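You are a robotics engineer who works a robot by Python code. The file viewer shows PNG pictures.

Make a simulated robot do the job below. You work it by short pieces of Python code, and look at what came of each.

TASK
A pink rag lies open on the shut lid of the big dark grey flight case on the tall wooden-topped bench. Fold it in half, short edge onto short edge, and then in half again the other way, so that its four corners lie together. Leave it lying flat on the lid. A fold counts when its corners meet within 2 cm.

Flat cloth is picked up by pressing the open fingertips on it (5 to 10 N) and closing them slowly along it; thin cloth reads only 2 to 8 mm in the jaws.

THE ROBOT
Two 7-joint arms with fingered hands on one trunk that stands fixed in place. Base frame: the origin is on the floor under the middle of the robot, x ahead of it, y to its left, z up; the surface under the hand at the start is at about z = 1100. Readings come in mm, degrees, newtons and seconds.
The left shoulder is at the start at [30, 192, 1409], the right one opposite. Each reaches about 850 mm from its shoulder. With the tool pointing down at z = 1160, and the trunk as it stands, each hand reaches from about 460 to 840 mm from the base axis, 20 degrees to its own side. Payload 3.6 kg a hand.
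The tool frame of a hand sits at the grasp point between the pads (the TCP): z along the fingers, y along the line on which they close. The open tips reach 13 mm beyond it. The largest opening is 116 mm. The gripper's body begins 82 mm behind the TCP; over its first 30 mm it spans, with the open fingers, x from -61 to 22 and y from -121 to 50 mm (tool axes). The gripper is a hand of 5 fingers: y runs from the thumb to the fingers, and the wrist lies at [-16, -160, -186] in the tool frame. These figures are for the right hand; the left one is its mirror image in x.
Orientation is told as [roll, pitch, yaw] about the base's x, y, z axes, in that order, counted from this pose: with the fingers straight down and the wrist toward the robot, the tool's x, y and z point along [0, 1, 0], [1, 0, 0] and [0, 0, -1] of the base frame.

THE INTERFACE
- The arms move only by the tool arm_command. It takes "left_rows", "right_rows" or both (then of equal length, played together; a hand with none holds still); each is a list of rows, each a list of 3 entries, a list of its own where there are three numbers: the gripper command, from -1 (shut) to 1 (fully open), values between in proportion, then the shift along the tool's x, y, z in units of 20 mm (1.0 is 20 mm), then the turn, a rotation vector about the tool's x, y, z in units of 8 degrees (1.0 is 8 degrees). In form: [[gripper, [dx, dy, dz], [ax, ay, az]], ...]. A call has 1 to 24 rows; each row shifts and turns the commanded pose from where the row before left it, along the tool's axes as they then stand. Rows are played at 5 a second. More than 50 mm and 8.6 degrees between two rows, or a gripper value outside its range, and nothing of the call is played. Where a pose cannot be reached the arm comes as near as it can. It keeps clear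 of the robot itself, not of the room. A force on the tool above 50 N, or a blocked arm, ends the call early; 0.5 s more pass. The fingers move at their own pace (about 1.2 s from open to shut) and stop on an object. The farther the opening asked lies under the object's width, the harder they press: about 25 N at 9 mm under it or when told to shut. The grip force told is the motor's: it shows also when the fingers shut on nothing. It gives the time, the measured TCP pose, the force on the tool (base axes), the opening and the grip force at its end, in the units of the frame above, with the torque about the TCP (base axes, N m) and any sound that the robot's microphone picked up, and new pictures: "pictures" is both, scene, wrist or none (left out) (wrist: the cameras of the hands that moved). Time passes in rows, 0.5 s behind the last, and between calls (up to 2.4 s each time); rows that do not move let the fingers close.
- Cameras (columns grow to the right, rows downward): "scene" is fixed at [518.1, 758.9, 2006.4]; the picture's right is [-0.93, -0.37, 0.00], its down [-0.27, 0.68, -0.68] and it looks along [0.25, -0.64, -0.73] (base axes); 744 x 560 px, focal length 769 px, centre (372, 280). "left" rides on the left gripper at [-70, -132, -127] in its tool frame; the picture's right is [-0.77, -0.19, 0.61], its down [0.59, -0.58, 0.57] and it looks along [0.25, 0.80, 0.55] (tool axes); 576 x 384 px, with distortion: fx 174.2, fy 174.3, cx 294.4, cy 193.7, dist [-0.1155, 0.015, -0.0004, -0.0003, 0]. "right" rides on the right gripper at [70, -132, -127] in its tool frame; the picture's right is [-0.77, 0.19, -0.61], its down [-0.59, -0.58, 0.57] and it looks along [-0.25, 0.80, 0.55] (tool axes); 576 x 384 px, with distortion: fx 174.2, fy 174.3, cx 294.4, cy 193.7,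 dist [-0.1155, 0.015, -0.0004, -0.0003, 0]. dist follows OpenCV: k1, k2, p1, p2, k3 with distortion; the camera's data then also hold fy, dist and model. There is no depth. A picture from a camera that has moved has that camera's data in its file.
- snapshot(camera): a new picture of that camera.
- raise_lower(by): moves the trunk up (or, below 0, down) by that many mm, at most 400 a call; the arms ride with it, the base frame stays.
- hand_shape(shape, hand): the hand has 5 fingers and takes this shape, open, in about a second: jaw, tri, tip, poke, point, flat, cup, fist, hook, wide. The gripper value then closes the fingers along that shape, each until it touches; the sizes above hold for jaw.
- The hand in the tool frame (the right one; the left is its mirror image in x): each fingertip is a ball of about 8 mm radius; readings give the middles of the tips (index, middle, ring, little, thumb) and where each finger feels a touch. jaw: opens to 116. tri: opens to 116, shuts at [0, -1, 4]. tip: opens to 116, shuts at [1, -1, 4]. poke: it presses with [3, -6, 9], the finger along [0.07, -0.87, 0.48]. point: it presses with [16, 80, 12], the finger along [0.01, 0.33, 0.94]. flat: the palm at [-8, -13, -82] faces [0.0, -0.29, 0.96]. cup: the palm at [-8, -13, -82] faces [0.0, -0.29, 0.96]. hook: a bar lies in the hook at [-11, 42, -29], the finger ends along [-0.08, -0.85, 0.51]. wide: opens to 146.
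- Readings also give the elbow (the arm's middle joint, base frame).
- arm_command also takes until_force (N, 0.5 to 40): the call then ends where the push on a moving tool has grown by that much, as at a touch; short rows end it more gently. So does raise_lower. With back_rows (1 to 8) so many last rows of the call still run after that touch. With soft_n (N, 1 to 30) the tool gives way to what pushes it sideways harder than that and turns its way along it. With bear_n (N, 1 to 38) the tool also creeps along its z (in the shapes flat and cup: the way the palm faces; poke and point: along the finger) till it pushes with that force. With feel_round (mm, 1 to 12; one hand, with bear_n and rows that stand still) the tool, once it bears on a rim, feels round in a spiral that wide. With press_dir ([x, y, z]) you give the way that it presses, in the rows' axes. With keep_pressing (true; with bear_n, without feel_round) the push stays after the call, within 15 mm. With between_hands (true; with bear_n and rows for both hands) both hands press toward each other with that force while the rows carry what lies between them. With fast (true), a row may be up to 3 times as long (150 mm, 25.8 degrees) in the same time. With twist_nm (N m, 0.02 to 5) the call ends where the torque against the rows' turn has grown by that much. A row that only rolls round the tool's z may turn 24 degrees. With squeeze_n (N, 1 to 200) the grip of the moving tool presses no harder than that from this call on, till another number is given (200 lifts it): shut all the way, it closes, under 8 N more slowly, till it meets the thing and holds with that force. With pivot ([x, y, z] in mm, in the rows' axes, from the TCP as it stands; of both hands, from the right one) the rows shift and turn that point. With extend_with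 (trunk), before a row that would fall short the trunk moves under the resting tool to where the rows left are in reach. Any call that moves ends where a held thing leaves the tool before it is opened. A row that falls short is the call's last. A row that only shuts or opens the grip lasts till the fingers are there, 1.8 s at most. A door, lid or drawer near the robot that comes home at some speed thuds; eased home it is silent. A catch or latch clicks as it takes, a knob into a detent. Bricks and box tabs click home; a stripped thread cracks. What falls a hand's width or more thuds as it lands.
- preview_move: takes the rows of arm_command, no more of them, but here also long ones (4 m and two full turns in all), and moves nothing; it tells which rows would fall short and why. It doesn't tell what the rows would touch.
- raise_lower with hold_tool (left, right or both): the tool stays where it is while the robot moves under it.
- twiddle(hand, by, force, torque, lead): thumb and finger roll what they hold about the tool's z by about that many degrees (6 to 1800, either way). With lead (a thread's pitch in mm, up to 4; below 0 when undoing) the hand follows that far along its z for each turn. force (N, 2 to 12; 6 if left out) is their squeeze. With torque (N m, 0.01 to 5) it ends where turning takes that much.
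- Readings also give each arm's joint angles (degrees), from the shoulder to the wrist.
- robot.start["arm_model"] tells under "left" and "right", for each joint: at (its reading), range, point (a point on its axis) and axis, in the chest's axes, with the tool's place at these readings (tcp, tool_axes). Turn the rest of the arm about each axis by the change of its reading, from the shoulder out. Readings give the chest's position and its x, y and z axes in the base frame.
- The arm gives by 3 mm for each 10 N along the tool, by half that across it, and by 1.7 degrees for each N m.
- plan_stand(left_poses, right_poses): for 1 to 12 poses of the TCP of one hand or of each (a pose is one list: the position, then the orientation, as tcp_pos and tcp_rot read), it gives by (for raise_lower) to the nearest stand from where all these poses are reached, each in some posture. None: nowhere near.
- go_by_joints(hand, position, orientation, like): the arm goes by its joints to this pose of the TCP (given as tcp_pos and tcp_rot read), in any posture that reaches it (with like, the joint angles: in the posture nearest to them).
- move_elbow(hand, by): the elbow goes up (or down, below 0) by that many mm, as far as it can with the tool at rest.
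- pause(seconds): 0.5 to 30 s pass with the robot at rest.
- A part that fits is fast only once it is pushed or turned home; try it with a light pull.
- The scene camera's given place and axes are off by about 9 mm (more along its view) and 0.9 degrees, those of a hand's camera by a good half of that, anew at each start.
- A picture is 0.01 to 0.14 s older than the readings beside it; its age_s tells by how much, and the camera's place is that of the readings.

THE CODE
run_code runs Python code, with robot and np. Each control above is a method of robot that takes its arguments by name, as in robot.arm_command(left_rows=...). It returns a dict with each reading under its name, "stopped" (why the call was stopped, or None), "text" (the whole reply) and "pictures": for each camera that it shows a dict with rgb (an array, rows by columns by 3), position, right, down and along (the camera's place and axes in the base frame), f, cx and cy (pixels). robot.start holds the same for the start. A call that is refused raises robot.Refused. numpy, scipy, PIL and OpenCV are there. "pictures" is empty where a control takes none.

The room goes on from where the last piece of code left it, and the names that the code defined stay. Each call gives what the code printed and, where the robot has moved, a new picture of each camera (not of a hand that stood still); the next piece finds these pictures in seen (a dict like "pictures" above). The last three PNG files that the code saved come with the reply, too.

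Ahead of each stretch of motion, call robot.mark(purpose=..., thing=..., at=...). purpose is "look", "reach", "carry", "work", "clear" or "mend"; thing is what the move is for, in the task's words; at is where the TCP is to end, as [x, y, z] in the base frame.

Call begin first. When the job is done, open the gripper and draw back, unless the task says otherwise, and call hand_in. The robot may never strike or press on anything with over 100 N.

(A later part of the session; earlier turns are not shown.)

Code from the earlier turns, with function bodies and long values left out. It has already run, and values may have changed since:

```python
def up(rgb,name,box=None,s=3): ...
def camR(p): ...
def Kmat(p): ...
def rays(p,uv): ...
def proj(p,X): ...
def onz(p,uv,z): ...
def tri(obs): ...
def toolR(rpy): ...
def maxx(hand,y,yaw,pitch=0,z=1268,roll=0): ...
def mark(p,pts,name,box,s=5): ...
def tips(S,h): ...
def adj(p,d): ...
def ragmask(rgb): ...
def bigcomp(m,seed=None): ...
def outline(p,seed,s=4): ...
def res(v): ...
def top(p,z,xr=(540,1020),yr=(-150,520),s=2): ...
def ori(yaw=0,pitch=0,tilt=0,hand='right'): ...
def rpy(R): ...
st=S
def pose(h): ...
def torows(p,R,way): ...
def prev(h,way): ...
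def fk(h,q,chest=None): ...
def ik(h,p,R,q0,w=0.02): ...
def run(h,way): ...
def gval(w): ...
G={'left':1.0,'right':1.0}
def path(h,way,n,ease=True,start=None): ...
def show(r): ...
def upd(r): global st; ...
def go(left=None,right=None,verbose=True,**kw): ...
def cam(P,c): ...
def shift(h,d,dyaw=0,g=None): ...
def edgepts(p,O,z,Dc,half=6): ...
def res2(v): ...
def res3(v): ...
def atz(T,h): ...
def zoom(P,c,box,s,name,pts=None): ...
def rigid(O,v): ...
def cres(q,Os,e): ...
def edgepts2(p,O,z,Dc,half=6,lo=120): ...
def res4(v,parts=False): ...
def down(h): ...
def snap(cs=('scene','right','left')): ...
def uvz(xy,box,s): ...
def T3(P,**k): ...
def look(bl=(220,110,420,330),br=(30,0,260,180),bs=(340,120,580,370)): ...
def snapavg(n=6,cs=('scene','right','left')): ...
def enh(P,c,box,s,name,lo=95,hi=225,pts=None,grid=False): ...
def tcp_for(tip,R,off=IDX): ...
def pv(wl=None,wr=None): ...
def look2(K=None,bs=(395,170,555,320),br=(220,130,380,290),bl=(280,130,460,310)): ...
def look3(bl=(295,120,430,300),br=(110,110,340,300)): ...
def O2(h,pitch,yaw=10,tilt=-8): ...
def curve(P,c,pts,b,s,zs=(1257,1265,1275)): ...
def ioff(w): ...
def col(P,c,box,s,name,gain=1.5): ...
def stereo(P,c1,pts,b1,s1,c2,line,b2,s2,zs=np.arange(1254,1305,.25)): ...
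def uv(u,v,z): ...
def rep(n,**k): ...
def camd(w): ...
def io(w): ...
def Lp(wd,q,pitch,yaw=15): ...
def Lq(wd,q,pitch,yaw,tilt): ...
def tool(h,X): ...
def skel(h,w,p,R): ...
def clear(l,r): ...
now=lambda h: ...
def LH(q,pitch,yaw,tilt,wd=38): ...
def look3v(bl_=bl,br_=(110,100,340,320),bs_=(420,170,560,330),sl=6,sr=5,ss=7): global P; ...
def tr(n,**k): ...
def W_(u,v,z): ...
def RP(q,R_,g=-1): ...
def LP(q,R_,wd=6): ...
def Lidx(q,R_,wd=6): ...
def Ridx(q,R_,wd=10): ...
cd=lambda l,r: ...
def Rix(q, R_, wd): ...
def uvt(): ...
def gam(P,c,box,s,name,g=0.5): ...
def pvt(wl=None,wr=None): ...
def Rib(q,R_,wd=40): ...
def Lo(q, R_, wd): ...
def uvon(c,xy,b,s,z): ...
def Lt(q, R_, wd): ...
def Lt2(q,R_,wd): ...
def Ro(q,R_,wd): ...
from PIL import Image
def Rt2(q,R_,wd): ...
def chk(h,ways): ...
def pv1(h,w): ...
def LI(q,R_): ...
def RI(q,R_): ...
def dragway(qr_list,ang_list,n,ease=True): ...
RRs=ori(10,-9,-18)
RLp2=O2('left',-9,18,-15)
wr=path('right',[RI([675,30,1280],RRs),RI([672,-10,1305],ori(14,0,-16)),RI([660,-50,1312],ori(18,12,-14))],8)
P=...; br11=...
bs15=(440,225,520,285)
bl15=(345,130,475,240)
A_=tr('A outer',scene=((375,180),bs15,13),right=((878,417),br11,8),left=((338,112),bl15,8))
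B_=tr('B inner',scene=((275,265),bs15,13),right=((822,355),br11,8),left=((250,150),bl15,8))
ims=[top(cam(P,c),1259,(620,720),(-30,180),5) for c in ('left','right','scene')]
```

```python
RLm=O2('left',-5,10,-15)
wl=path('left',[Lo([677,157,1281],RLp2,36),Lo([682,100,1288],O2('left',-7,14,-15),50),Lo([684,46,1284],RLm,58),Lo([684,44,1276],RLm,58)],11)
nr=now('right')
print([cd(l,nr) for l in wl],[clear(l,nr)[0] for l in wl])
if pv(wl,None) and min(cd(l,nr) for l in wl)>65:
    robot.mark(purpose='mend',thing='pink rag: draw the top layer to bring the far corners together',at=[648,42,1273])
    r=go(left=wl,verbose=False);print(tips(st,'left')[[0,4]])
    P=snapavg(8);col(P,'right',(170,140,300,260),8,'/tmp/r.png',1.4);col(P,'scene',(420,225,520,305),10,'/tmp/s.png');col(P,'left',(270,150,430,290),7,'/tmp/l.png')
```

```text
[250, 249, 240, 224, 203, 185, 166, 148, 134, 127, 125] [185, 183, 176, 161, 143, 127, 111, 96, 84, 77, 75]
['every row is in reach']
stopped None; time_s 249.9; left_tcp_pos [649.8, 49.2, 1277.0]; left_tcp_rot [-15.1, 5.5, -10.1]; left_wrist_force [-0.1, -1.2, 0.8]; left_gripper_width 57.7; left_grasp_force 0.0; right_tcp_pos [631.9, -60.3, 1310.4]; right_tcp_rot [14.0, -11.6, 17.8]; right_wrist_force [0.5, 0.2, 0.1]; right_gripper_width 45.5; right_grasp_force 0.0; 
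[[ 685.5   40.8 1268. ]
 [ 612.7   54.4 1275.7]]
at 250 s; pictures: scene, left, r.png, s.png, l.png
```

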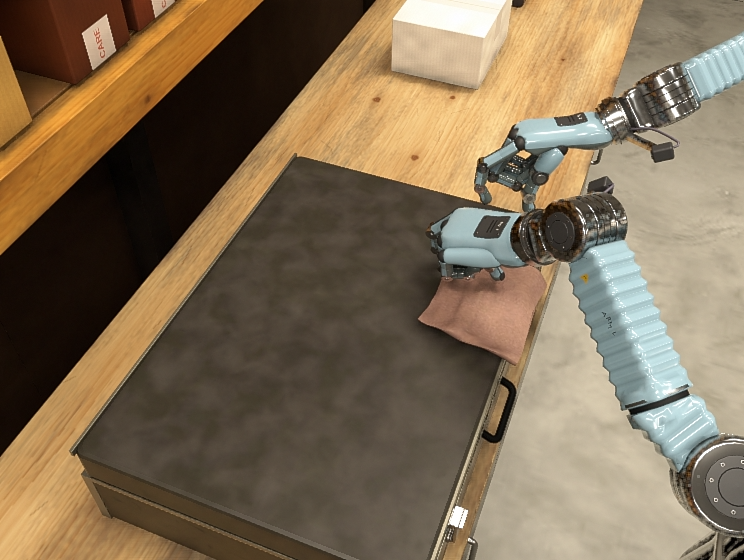

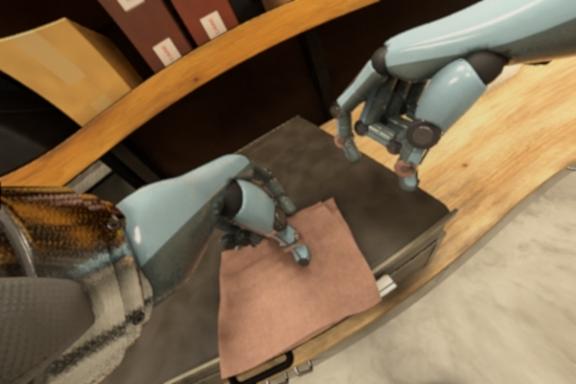

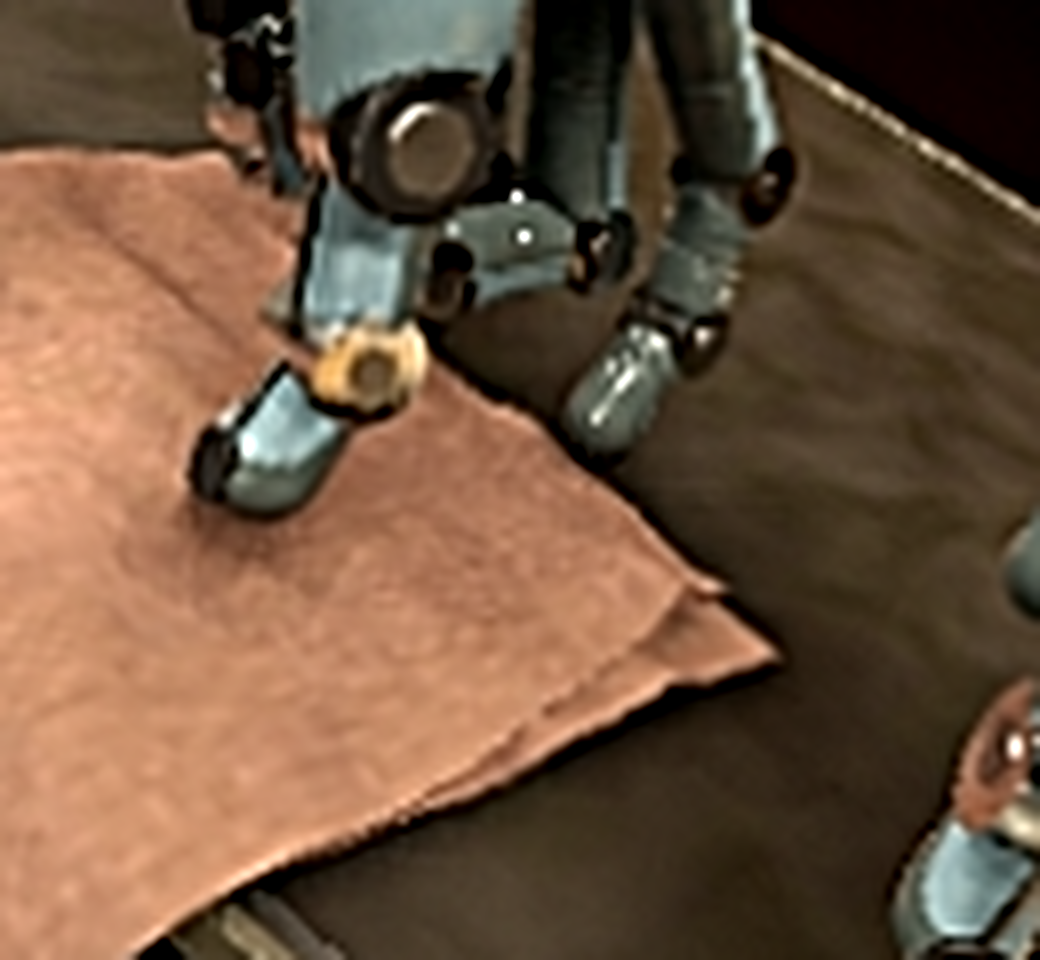

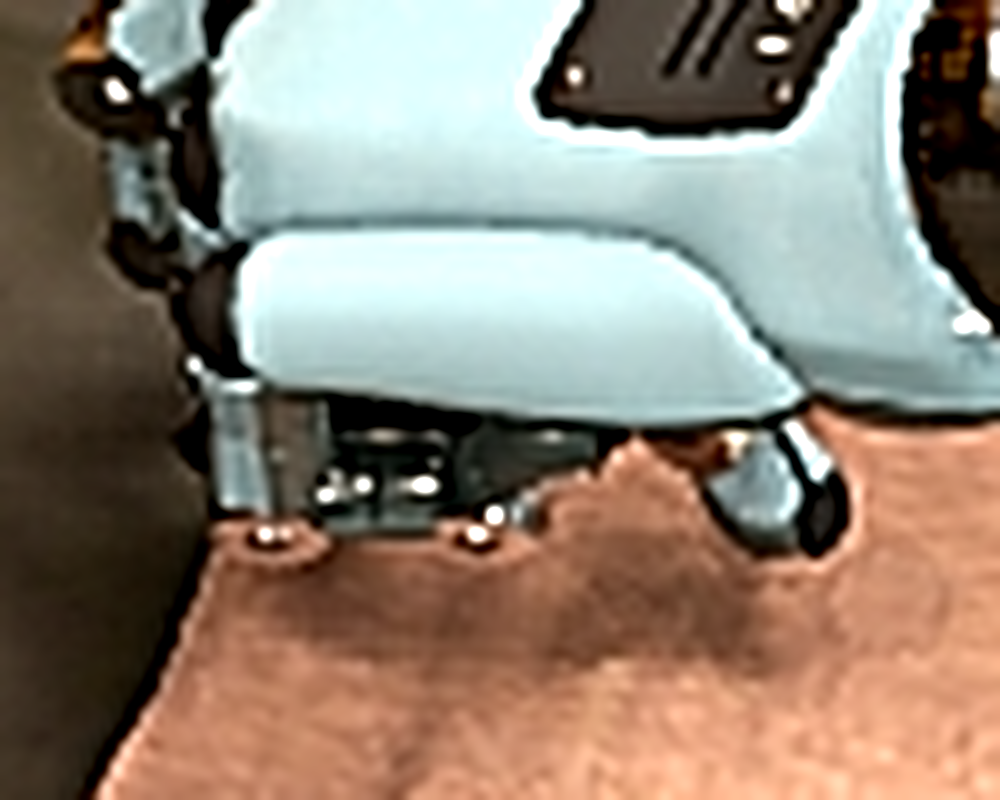

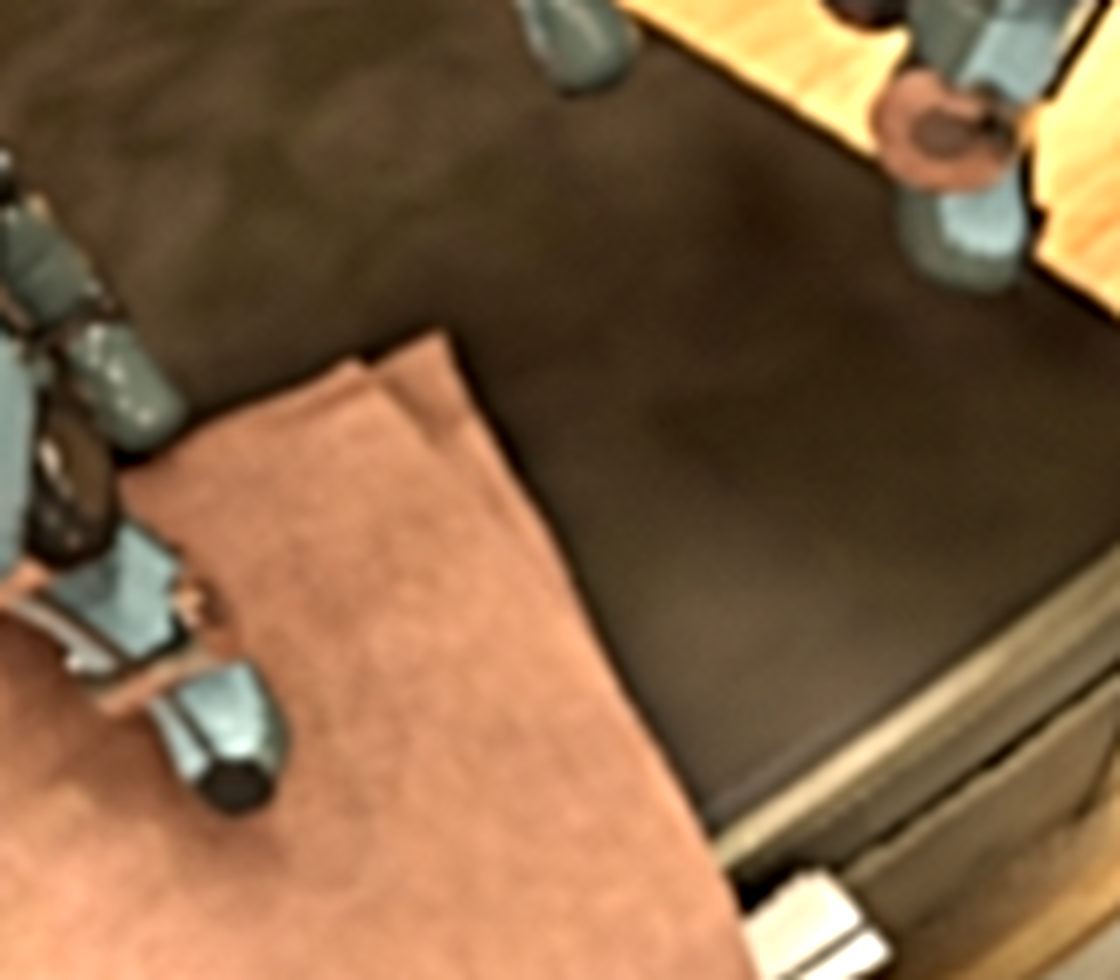

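```python
p,R=pose('left')
w0=(G['left'],p+[-2.7,0,-1.5],R)
wl=[w0]*4+[(G['left'],w0[1]+[0,-s,0],R) for s in (2,5,8,10)]
if pv(wl,None):
    r=go(left=wl,verbose=False,bear_n=2.5,press_dir=down('left'));print(tips(st,'left')[[0,4]])
    br16=(140,140,300,290);bl16=(270,170,430,320)
    P=snapavg(8);col(P,'right',br16,7,'/tmp/r.png',1.4);col(P,'scene',(405,255,555,375),7,'/tmp/s.png');col(P,'left',bl16,7,'/tmp/l.png')
```

```text
['every row is in reach']
stopped None; time_s 252.0; left_tcp_pos [647.2, 40.4, 1272.4]; left_tcp_rot [-15.2, 5.3, -9.9]; left_wrist_force [0.9, 1.3, 3.2]; left_gripper_width 57.3; left_grasp_force 0.0; right_tcp_pos [631.6, -60.2, 1310.5]; right_tcp_rot [14.0, -11.6, 17.8]; right_wrist_force [0.2, -0.9, 0.0]; right_gripper_width 45.5; right_grasp_force 0.0; 
[[ 682.9   32.1 1263.5]
 [ 610.1   45.4 1271. ]]
at 252 s; pictures: scene, left, r.png, s.png, l.png
```

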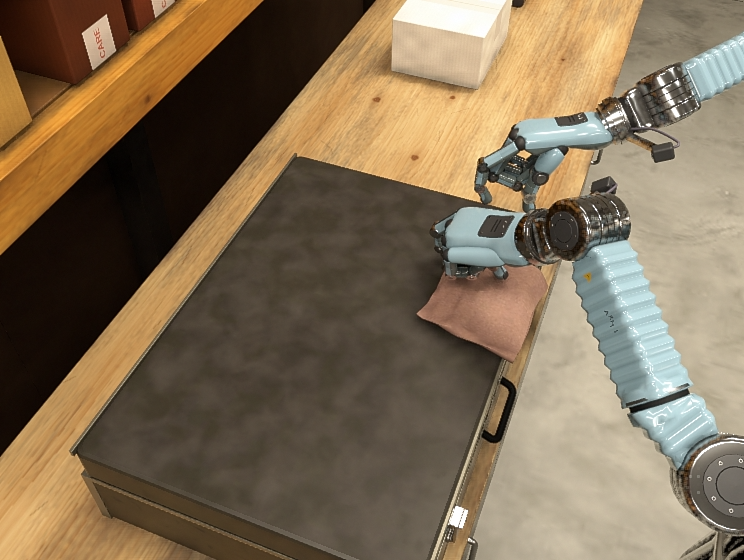

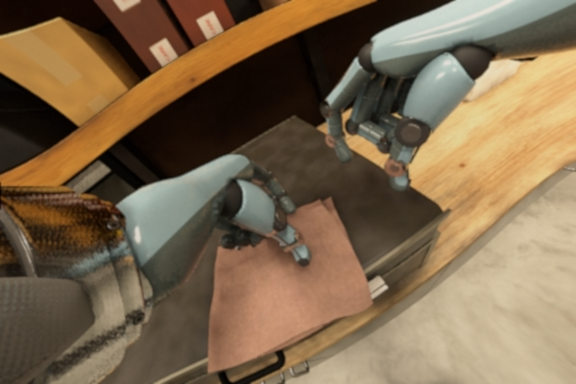

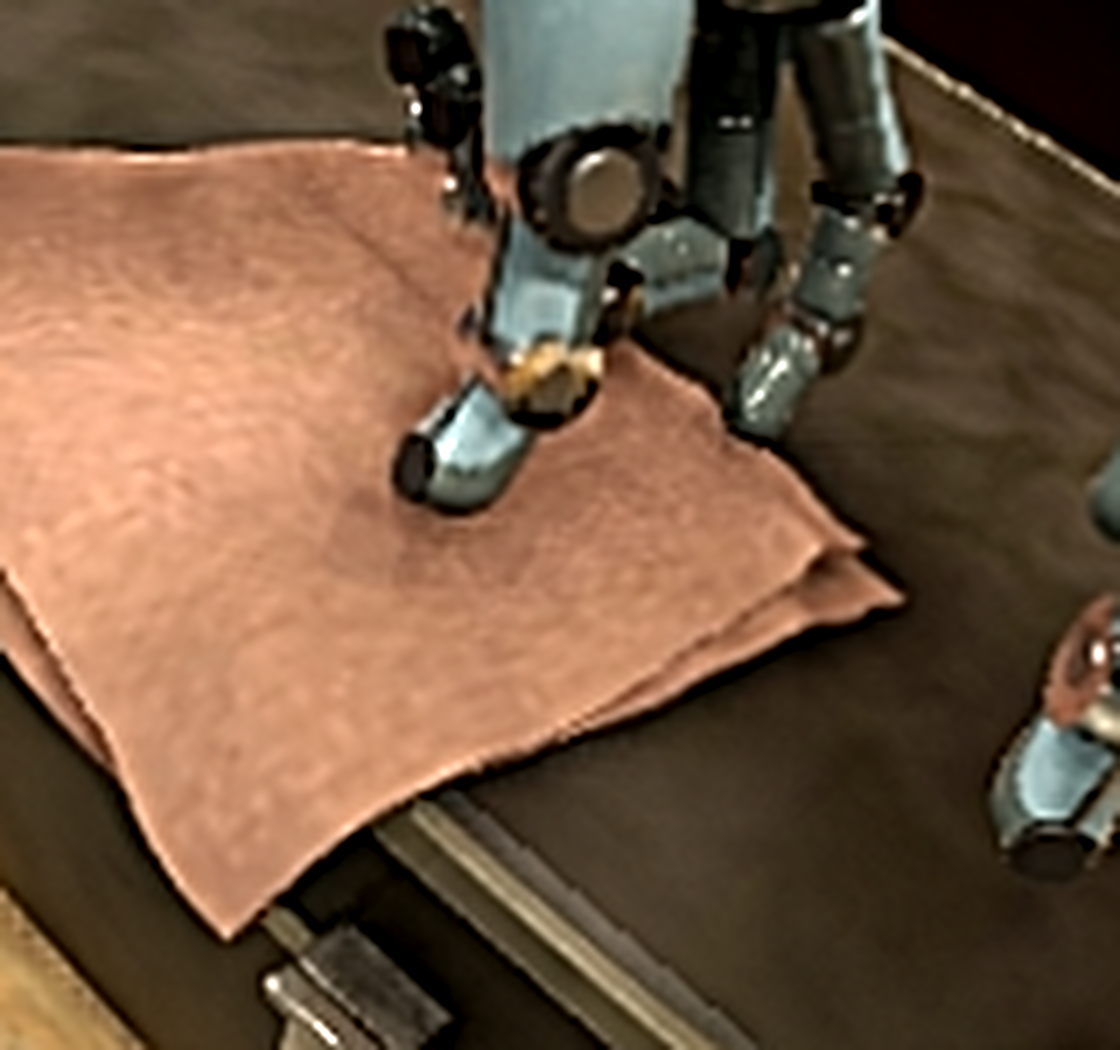

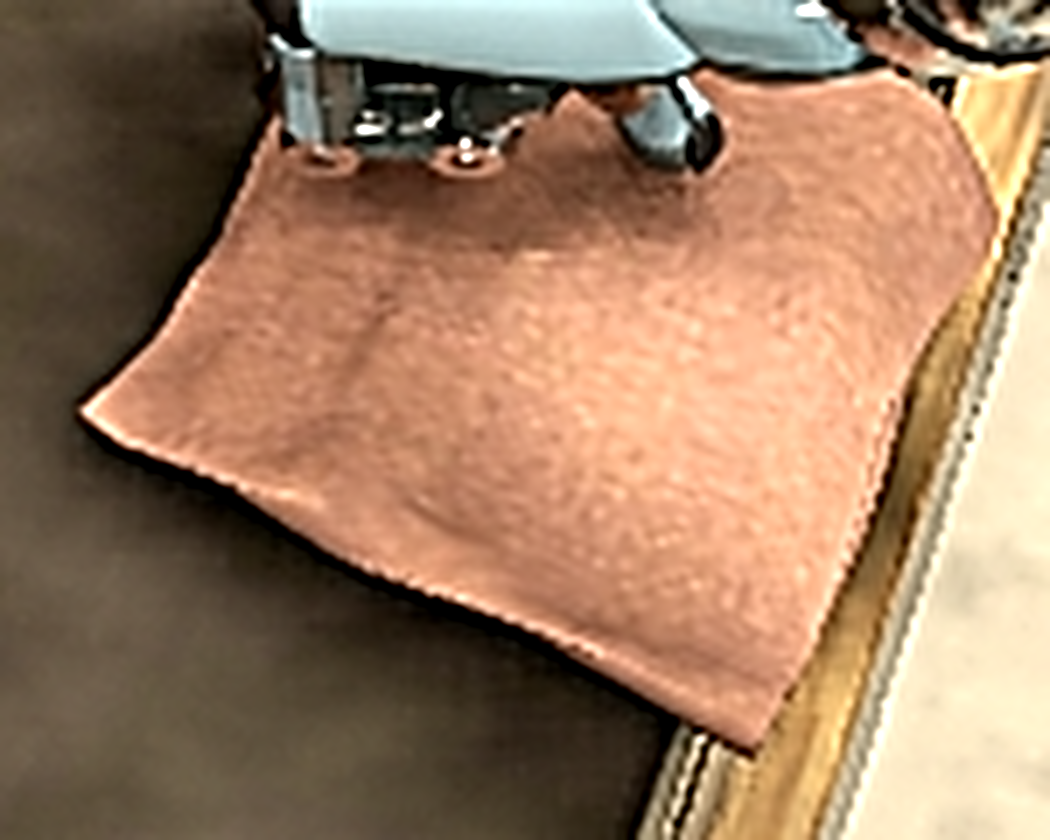

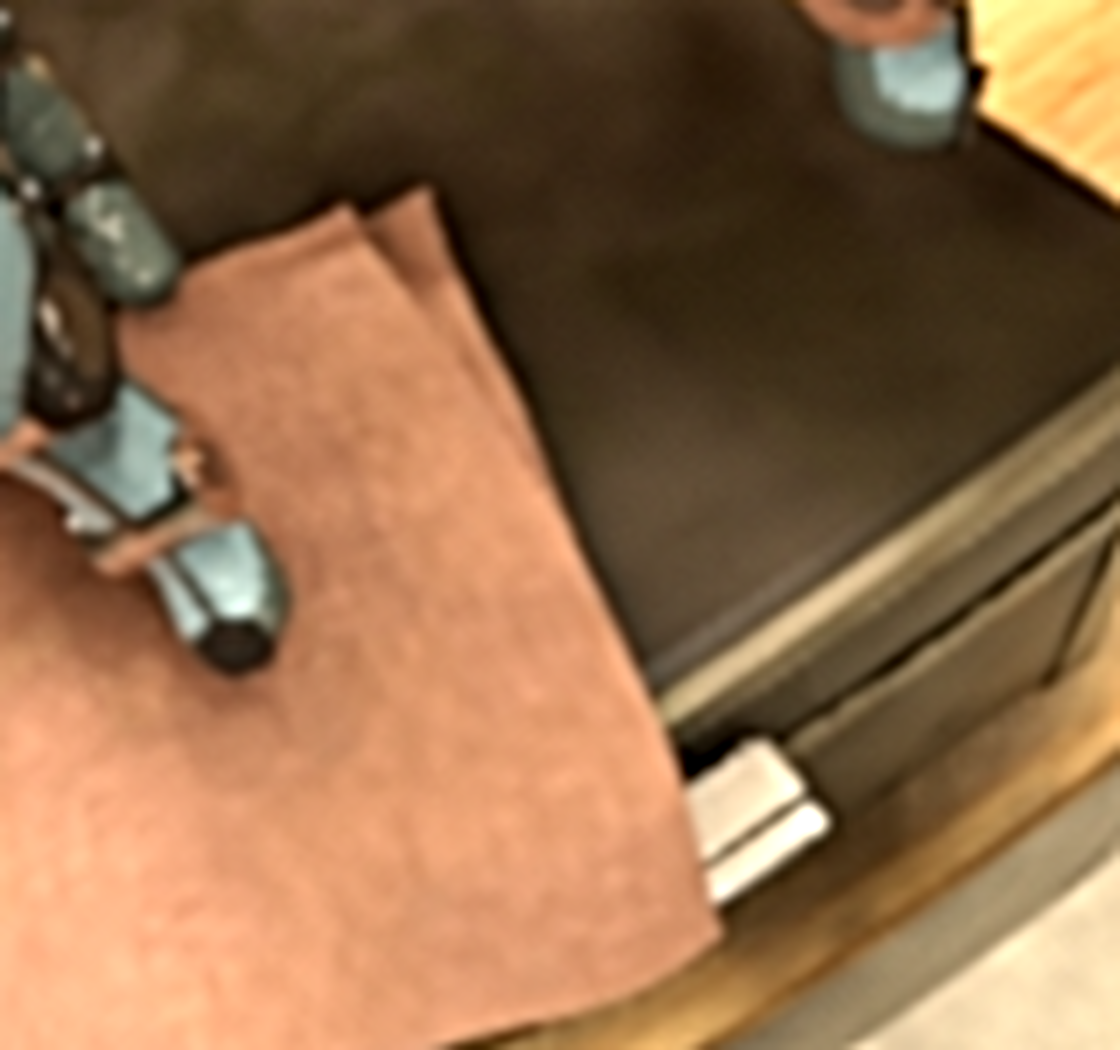

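```python
bs16=(405,255,555,375)
A_=tr('A outer',right=((907,600),br16,7),left=((428,184),bl16,7))
B_=tr('B inner',right=((868,545),br16,7),left=((345,203),bl16,7))
print(np.linalg.norm(A_-B_))
tr('near inner',right=((228,942),br16,7),left=((724,935),bl16,7),scene=((1000,215),bs16,7))
for z in (1256,1262,1266): print(z,onz(cam(P,'scene'),uvz((78,412),bs16,7),z),onz(cam(P,'scene'),uvz((755,750),bs16,7),z))
```

```text
A outer [ 666.9  -20.8 1260.5] 1.2 u,v 643.0 177.5
B inner [ 673.5   -6.4 1260.6] 1.2 u,v 645.1 193.3
15.910070905688022
near inner [ 546.8   11.2 1237.4] 1.0 u,v 518.8 172.6
1256 [[ 695.8  144.8 1256. ]] [[ 557.4  174.2 1256. ]]
1262 [[ 694.4  149.8 1262. ]] [[ 557.   178.9 1262. ]]
1266 [[ 693.4  153.1 1266. ]] [[ 556.8  182.1 1266. ]]
at 252 s; pictures: none, as the robot has not moved
```

```python
nl=now('left')
for yw,tl in [(0,-25),(5,-25),(10,-22),(12,-20)]:
    w=RI([663.5,-18,1268],ori(yw,-4,tl));l2=(nl[0],nl[1]+[0,-10,0],nl[2]);print(yw,tl,cd(l2,w),clear(l2,w))
RRa=ori(10,-4,-24)
wr=path('right',[RI([663,-28,1286],ori(12,-1,-22)),RI([663.5,-19,1276],RRa),RI([663.5,-18.5,1270],RRa)],8)
print([cd(nl,w) for w in wr],[round((w[1]+w[2]@np.array(st['right_fingertips'][4]))[2]) for w in wr])
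if pv(None,wr) and min(cd(nl,w) for w in wr)>72:
    robot.mark(purpose='mend',thing='pink rag: pin the bottom corner and draw the top layer onto it',at=wr[-1][1].round().tolist())
    r=go(right=wr,verbose=False);print(tips(st,'left')[[0,4]],tips(st,'right')[[0,4]])
    br17=(230,150,350,260);bl17=(275,160,385,260)
    P=snapavg(8);col(P,'right',br17,9,'/tmp/r.png',1.4);col(P,'left',bl17,10,'/tmp/l.png')
```

```text
0 -25 30 (-20, 8, 8)
5 -25 42 (-8, 8, 8)
10 -22 48 (-2, 8, 8)
12 -20 48 (-2, 8, 8)
[110, 105, 98, 90, 82, 74, 65, 63] [1299, 1298, 1296, 1293, 1289, 1286, 1282, 1274]
['every row is in reach']
at 252 s; pictures: scene
```

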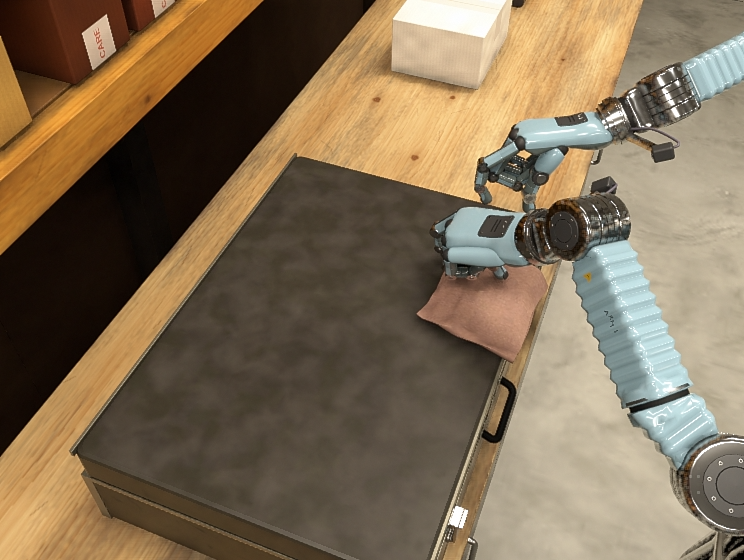

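```python
l2=(nl[0],nl[1]+[0,-10,0],nl[2])
for yw,tl in [(10,-35),(14,-35),(14,-40),(18,-32)]:
    w=RI([663.5,-18,1268],ori(yw,-4,tl));print(yw,tl,cd(l2,w),clear(l2,w))
RRa=ori(14,-4,-36)
wr=path('right',[RI([663,-28,1286],ori(15,-1,-32)),RI([663.5,-19,1276],RRa),RI([663.5,-18.5,1270],RRa)],8)
print([cd(nl,w) for w in wr],[round((w[1]+w[2]@np.array(st['right_fingertips'][4]))[2]) for w in wr],[(wr[-1][1]+wr[-1][2]@np.array(f)).round() for f in st['right_fingertips']])
if pv(None,wr) and min(cd(l2,w) for w in wr)>72:
    robot.mark(purpose='mend',thing='pink rag: pin the bottom corner and draw the top layer onto it',at=wr[-1][1].round().tolist())
    r=go(right=wr,verbose=False);print(tips(st,'left')[[0,4]],tips(st,'right')[[0,4]])
    br17=(230,150,350,260);bl17=(275,160,385,260)
    P=snapavg(8);col(P,'right',br17,9,'/tmp/r.png',1.4);col(P,'left',bl17,10,'/tmp/l.png')
```

```text
10 -35 80 (26, 0, 0)
14 -35 89 (25, 0, 1)
14 -40 102 (26, 0, 0)
18 -32 92 (23, 0, 1)
[113, 112, 111, 110, 109, 108, 104, 102] [1299, 1298, 1297, 1294, 1290, 1287, 1283, 1274] [array([ 663.,  -18., 1270.]), array([ 626.,  -64., 1304.]), array([ 624.,  -83., 1304.]), array([ 625.,  -98., 1305.]), array([ 605.,  -33., 1274.])]
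['every row is in reach']
stopped None; time_s 254.1; left_tcp_pos [646.2, 39.7, 1273.5]; left_tcp_rot [-15.2, 5.2, -10.0]; left_wrist_force [-0.4, 0.4, 3.5]; left_gripper_width 57.3; left_grasp_force 0.0; right_tcp_pos [637.4, -27.4, 1275.2]; right_tcp_rot [36.1, 3.9, 14.2]; right_wrist_force [0.2, 0.7, -0.2]; right_gripper_width 45.5; right_grasp_force 0.0; 
[[ 680.3   31.4 1265.5]
 [ 609.1   44.8 1272. ]] [[ 664.8  -16.7 1269.4]
 [ 606.3  -31.6 1273.5]]
at 254 s; pictures: scene, right, r.png, l.png
```

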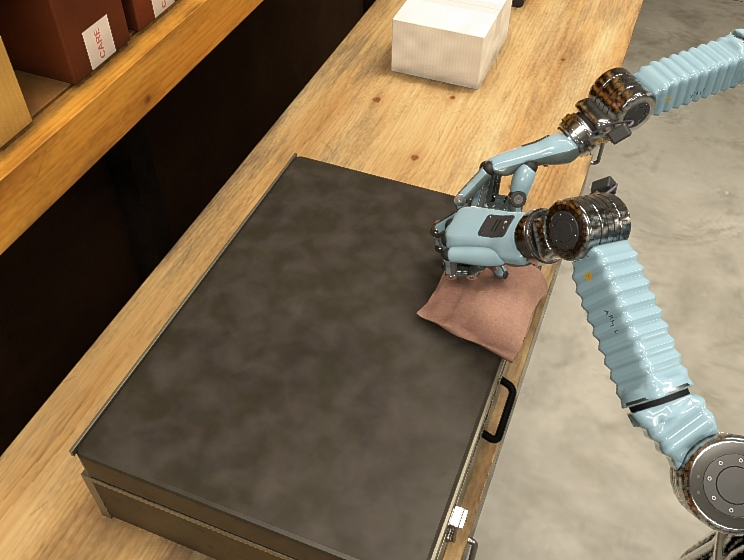

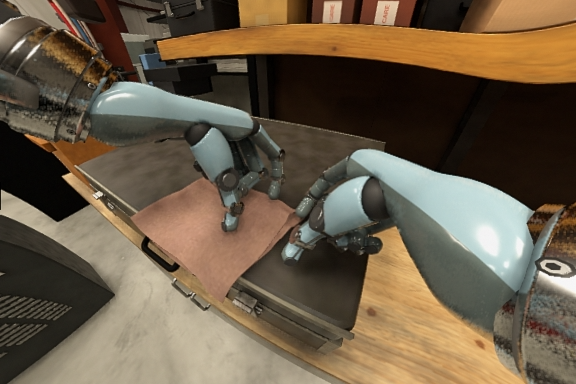

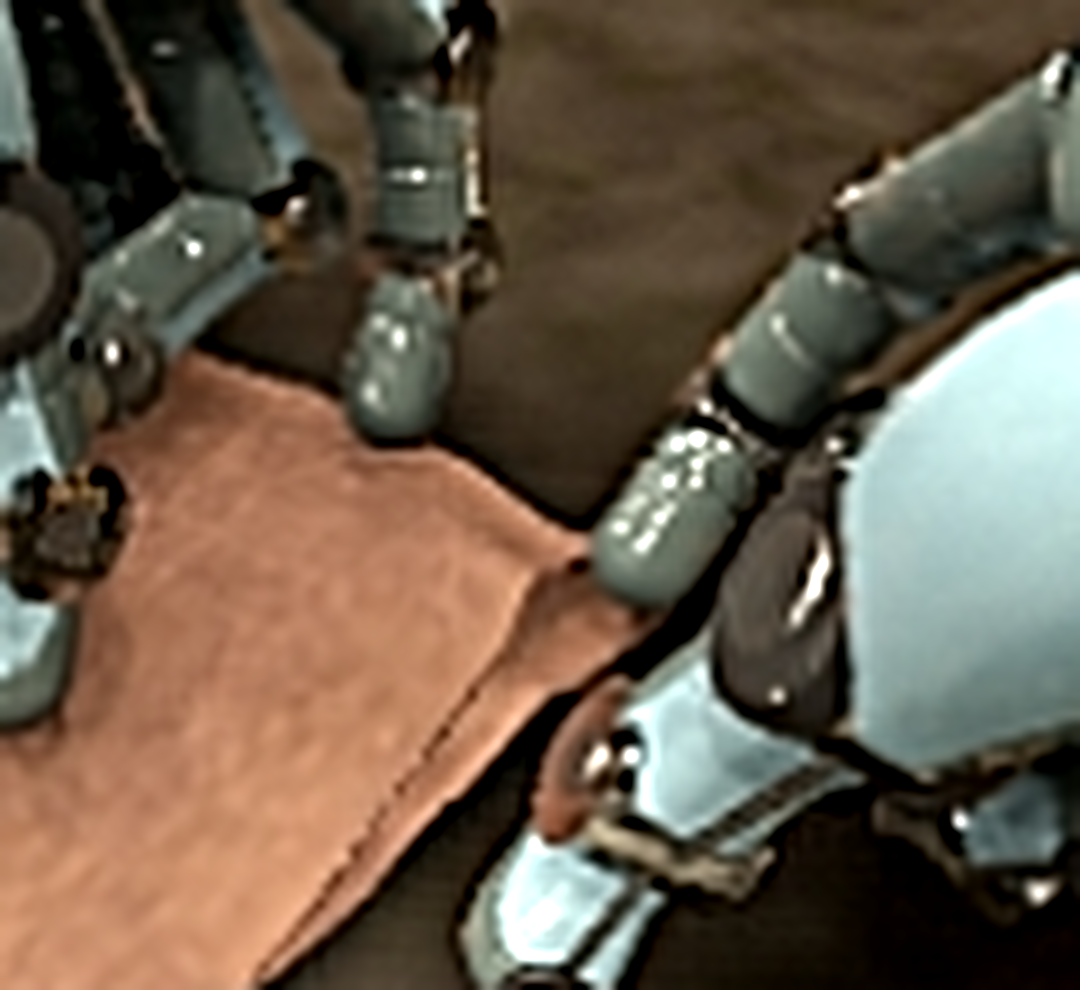

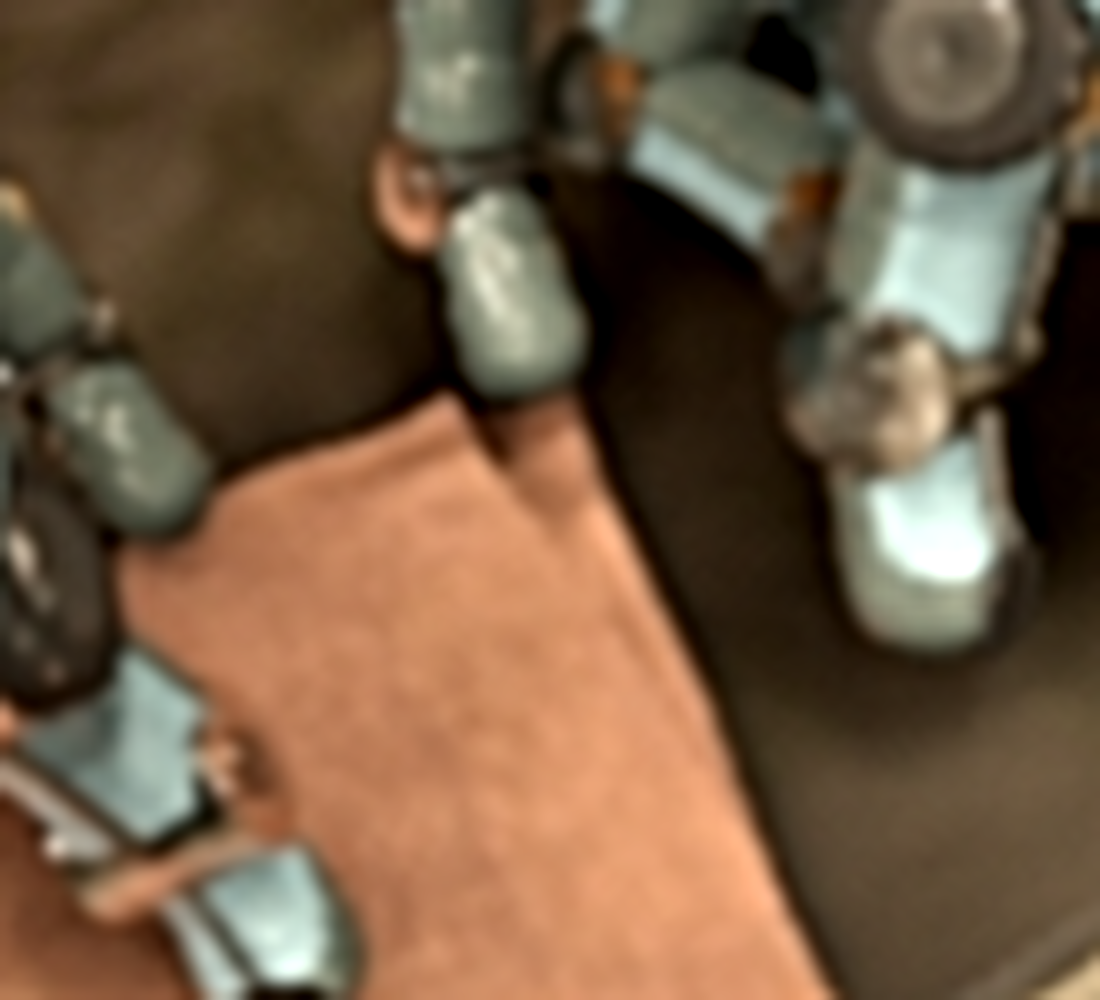

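```python
p,R=pose('right')
w=(G['right'],p+[-1.8,-1.8,-2],R)
r=go(right=[w]*5,verbose=False,bear_n=5,press_dir=down('right'),keep_pressing=True);print(tips(st,'right')[[0,4]])
p,R=pose('left')
wl=[(G['left'],p,R)]+[(G['left'],p+[0.1*s,-s,0],R) for s in (2,5,8,9.5)]
r=go(left=wl,verbose=False,bear_n=2.5,press_dir=down('left'));print(tips(st,'left')[[0,4]],tips(st,'right')[[0,4]])
P=snapavg(8);col(P,'right',br17,9,'/tmp/r.png',1.4);col(P,'left',bl17,10,'/tmp/l.png');col(P,'scene',bs16,7,'/tmp/s.png')
```

```text
stopped None; time_s 255.4; left_tcp_pos [646.5, 39.6, 1271.3]; left_tcp_rot [-15.3, 5.2, -10.2]; left_wrist_force [-0.1, 0.1, 4.1]; left_gripper_width 57.6; left_grasp_force 0.0; right_tcp_pos [636.1, -29.2, 1271.3]; right_tcp_rot [36.1, 3.3, 14.0]; right_wrist_force [1.1, 0.0, 6.0]; right_gripper_width 44.4; right_grasp_force 0.0; 
[[ 663.6  -18.6 1265.8]
 [ 605.   -33.3 1269.2]]
stopped None; time_s 256.8; left_tcp_pos [646.5, 31.1, 1272.4]; left_tcp_rot [-15.0, 5.3, -10.0]; left_wrist_force [-0.3, 0.4, 4.0]; left_gripper_width 56.6; left_grasp_force 0.0; right_tcp_pos [635.7, -29.3, 1271.5]; right_tcp_rot [36.1, 3.4, 14.0]; right_wrist_force [-0.1, 0.9, 4.8]; right_gripper_width 45.3; right_grasp_force 0.0; 
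[[ 681.1   23.5 1265.7]
 [ 609.4   36.2 1270.9]] [[ 663.2  -18.7 1266. ]
 [ 604.6  -33.4 1269.5]]
at 257 s; pictures: scene, right, left, r.png, l.png, s.png
```

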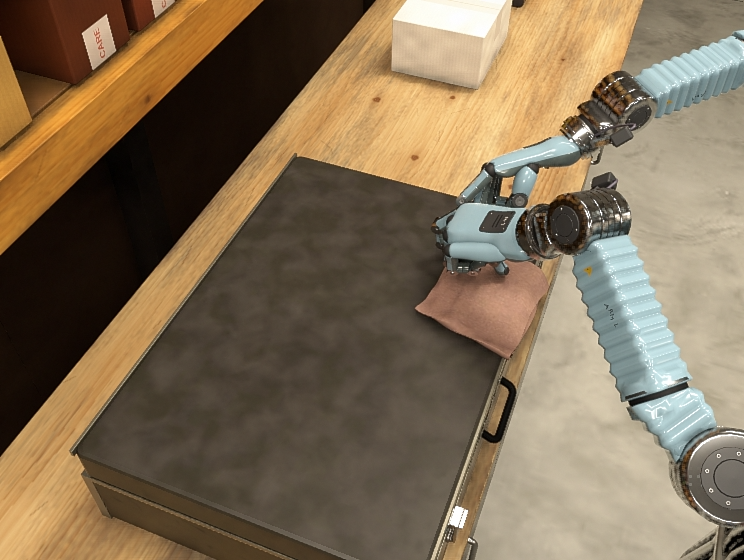

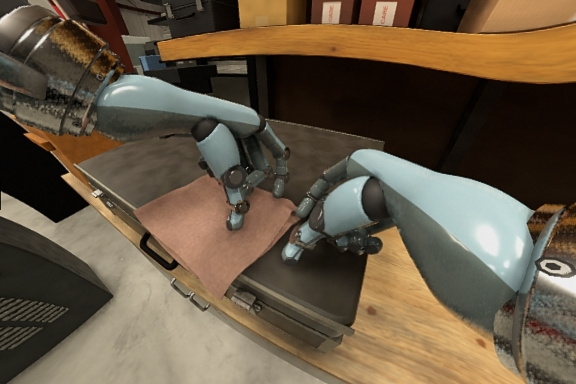

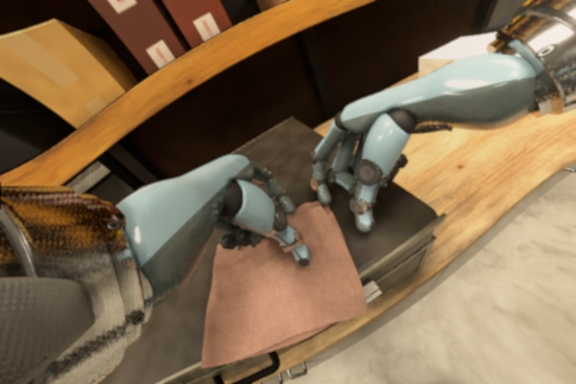

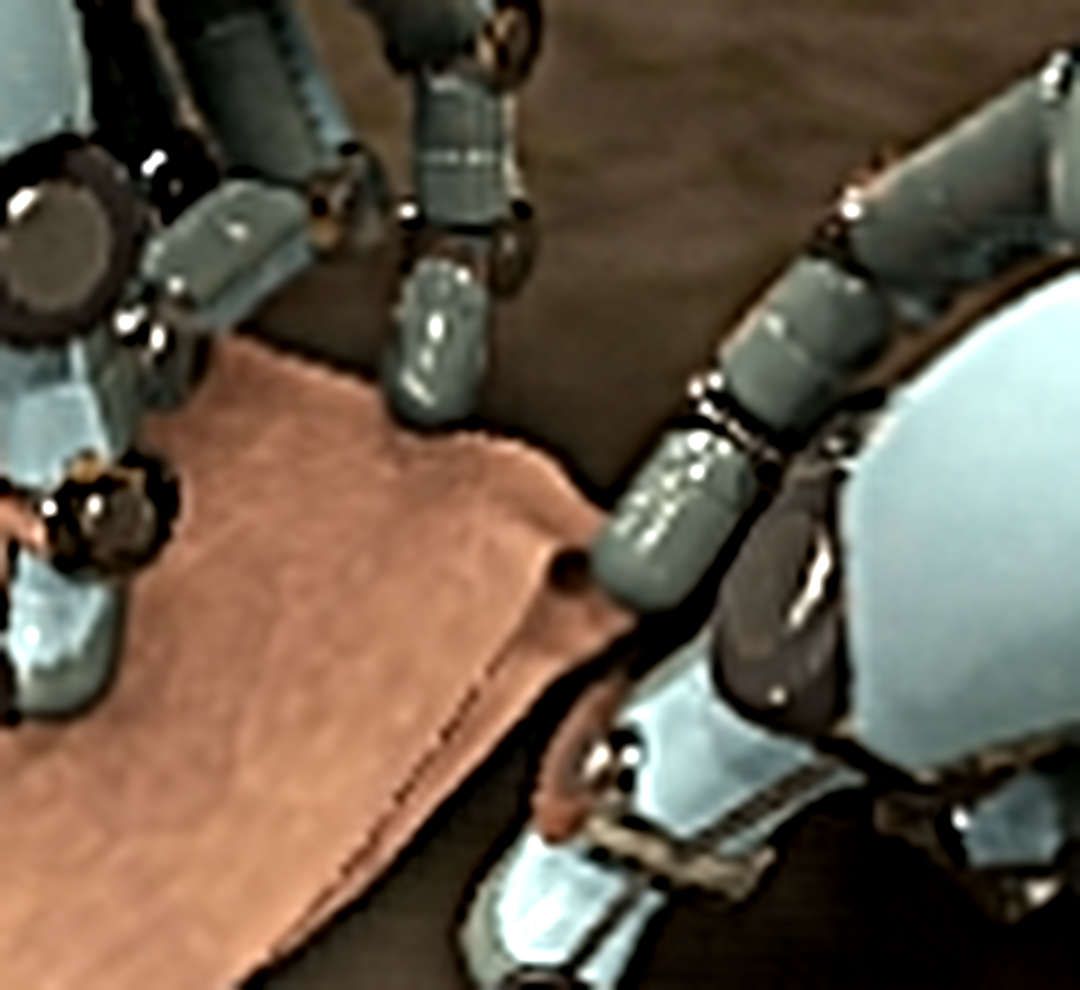

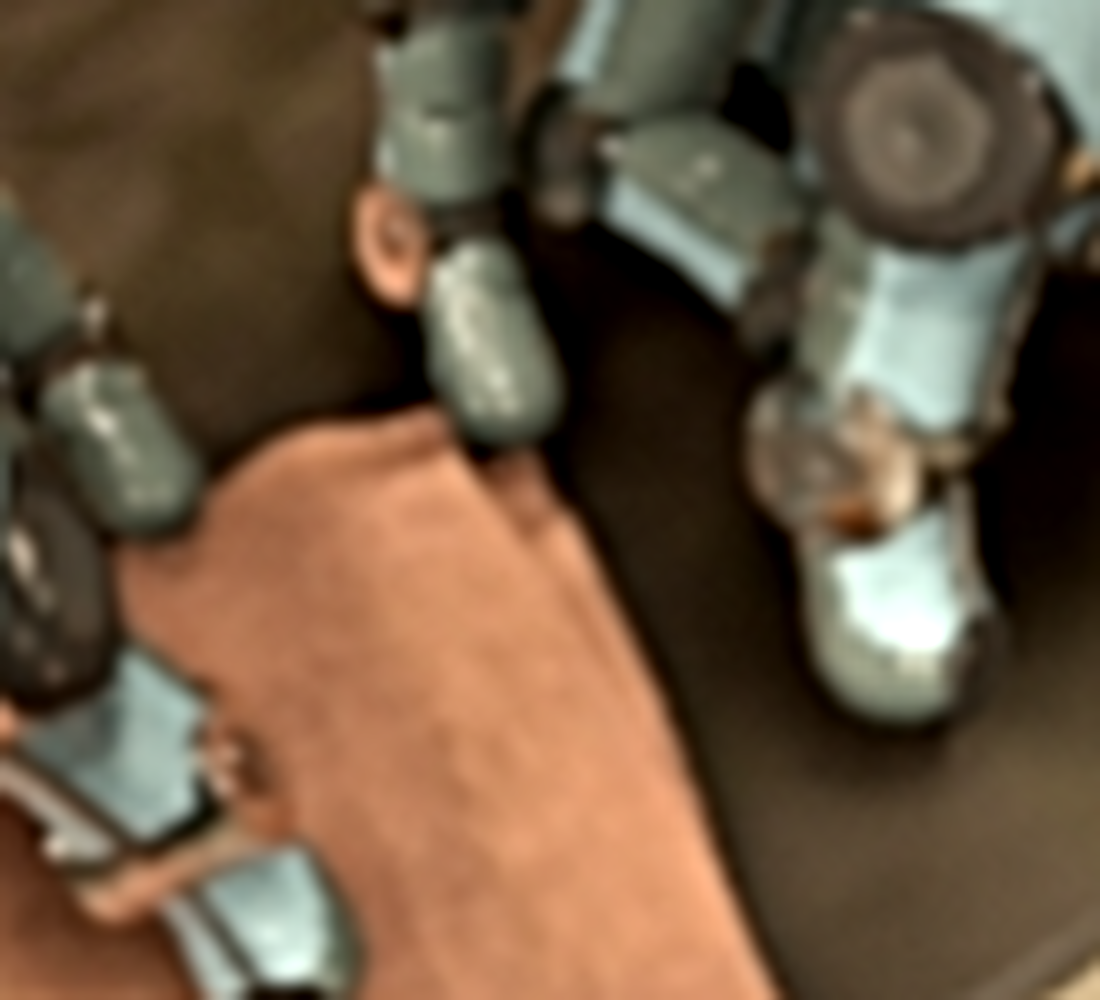

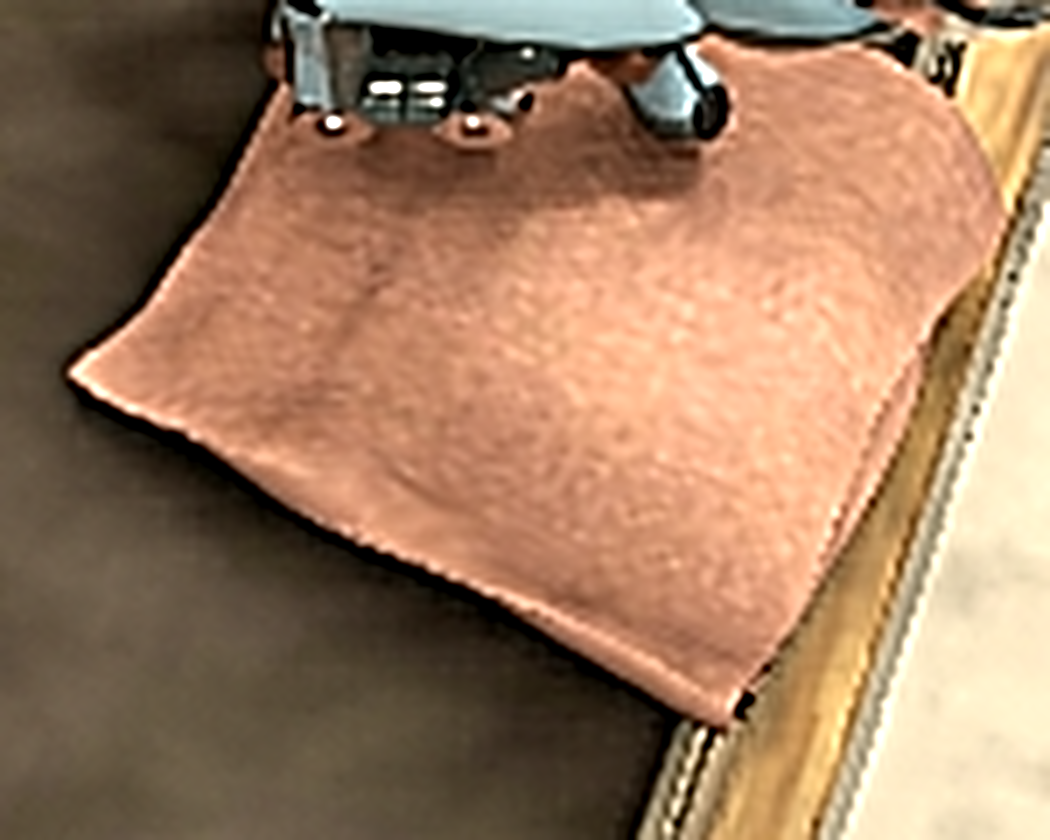

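```python
iL=np.array(st['left_fingertips'][0]);iR=np.array(st['right_fingertips'][0])
wr=path('right',[RI([663,-23,1279],RRa),RI([660,-45,1300],ori(16,4,-26)),RI([655,-55,1308],ori(18,12,-16))],11)
RLn=O2('left',-4,8,-15)
wl=path('left',[LI([681,24,1281],RLm),Lo([650,90,1292],RLn,45),Lo([608,148,1288],RLn,36)],11)
print([cd(l,r) for l,r in zip(wl,wr)])
if pv(wl,wr) and min(cd(l,r) for l,r in zip(wl,wr))>70:
    robot.mark(purpose='reach',thing='near left corner of the pink rag',at=wl[-1][1].round().tolist())
    r=go(left=wl,right=wr,verbose=False);print(tips(st,'left')[[0,4]],tips(st,'right')[[0,4]])
    br18=(90,140,300,290);bl18=(280,135,440,285)
    P=snapavg(10);col(P,'right',br18,5.5,'/tmp/r.png',1.4);col(P,'left',bl18,7,'/tmp/l.png');col(P,'scene',(440,215,570,315),8,'/tmp/s.png')
```

```text
[97, 100, 110, 127, 149, 167, 181, 194, 205, 214, 221]
['every row is in reach']
stopped None; time_s 260.2; left_tcp_pos [584.7, 149.2, 1292.0]; left_tcp_rot [-15.1, 4.4, -8.2]; left_wrist_force [0.0, 0.8, 0.0]; left_gripper_width 38.2; left_grasp_force 0.1; right_tcp_pos [626.9, -66.7, 1303.4]; right_tcp_rot [16.2, -11.2, 18.0]; right_wrist_force [-0.4, -0.7, 0.7]; right_gripper_width 44.4; right_grasp_force 0.0; 
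[[ 610.   144.4 1285.8]
 [ 556.6  151.9 1289.7]] [[ 655.1  -55.9 1304.6]
 [ 598.2  -73.9 1292.6]]
at 260 s; pictures: scene, right, left, r.png, l.png, s.png
```

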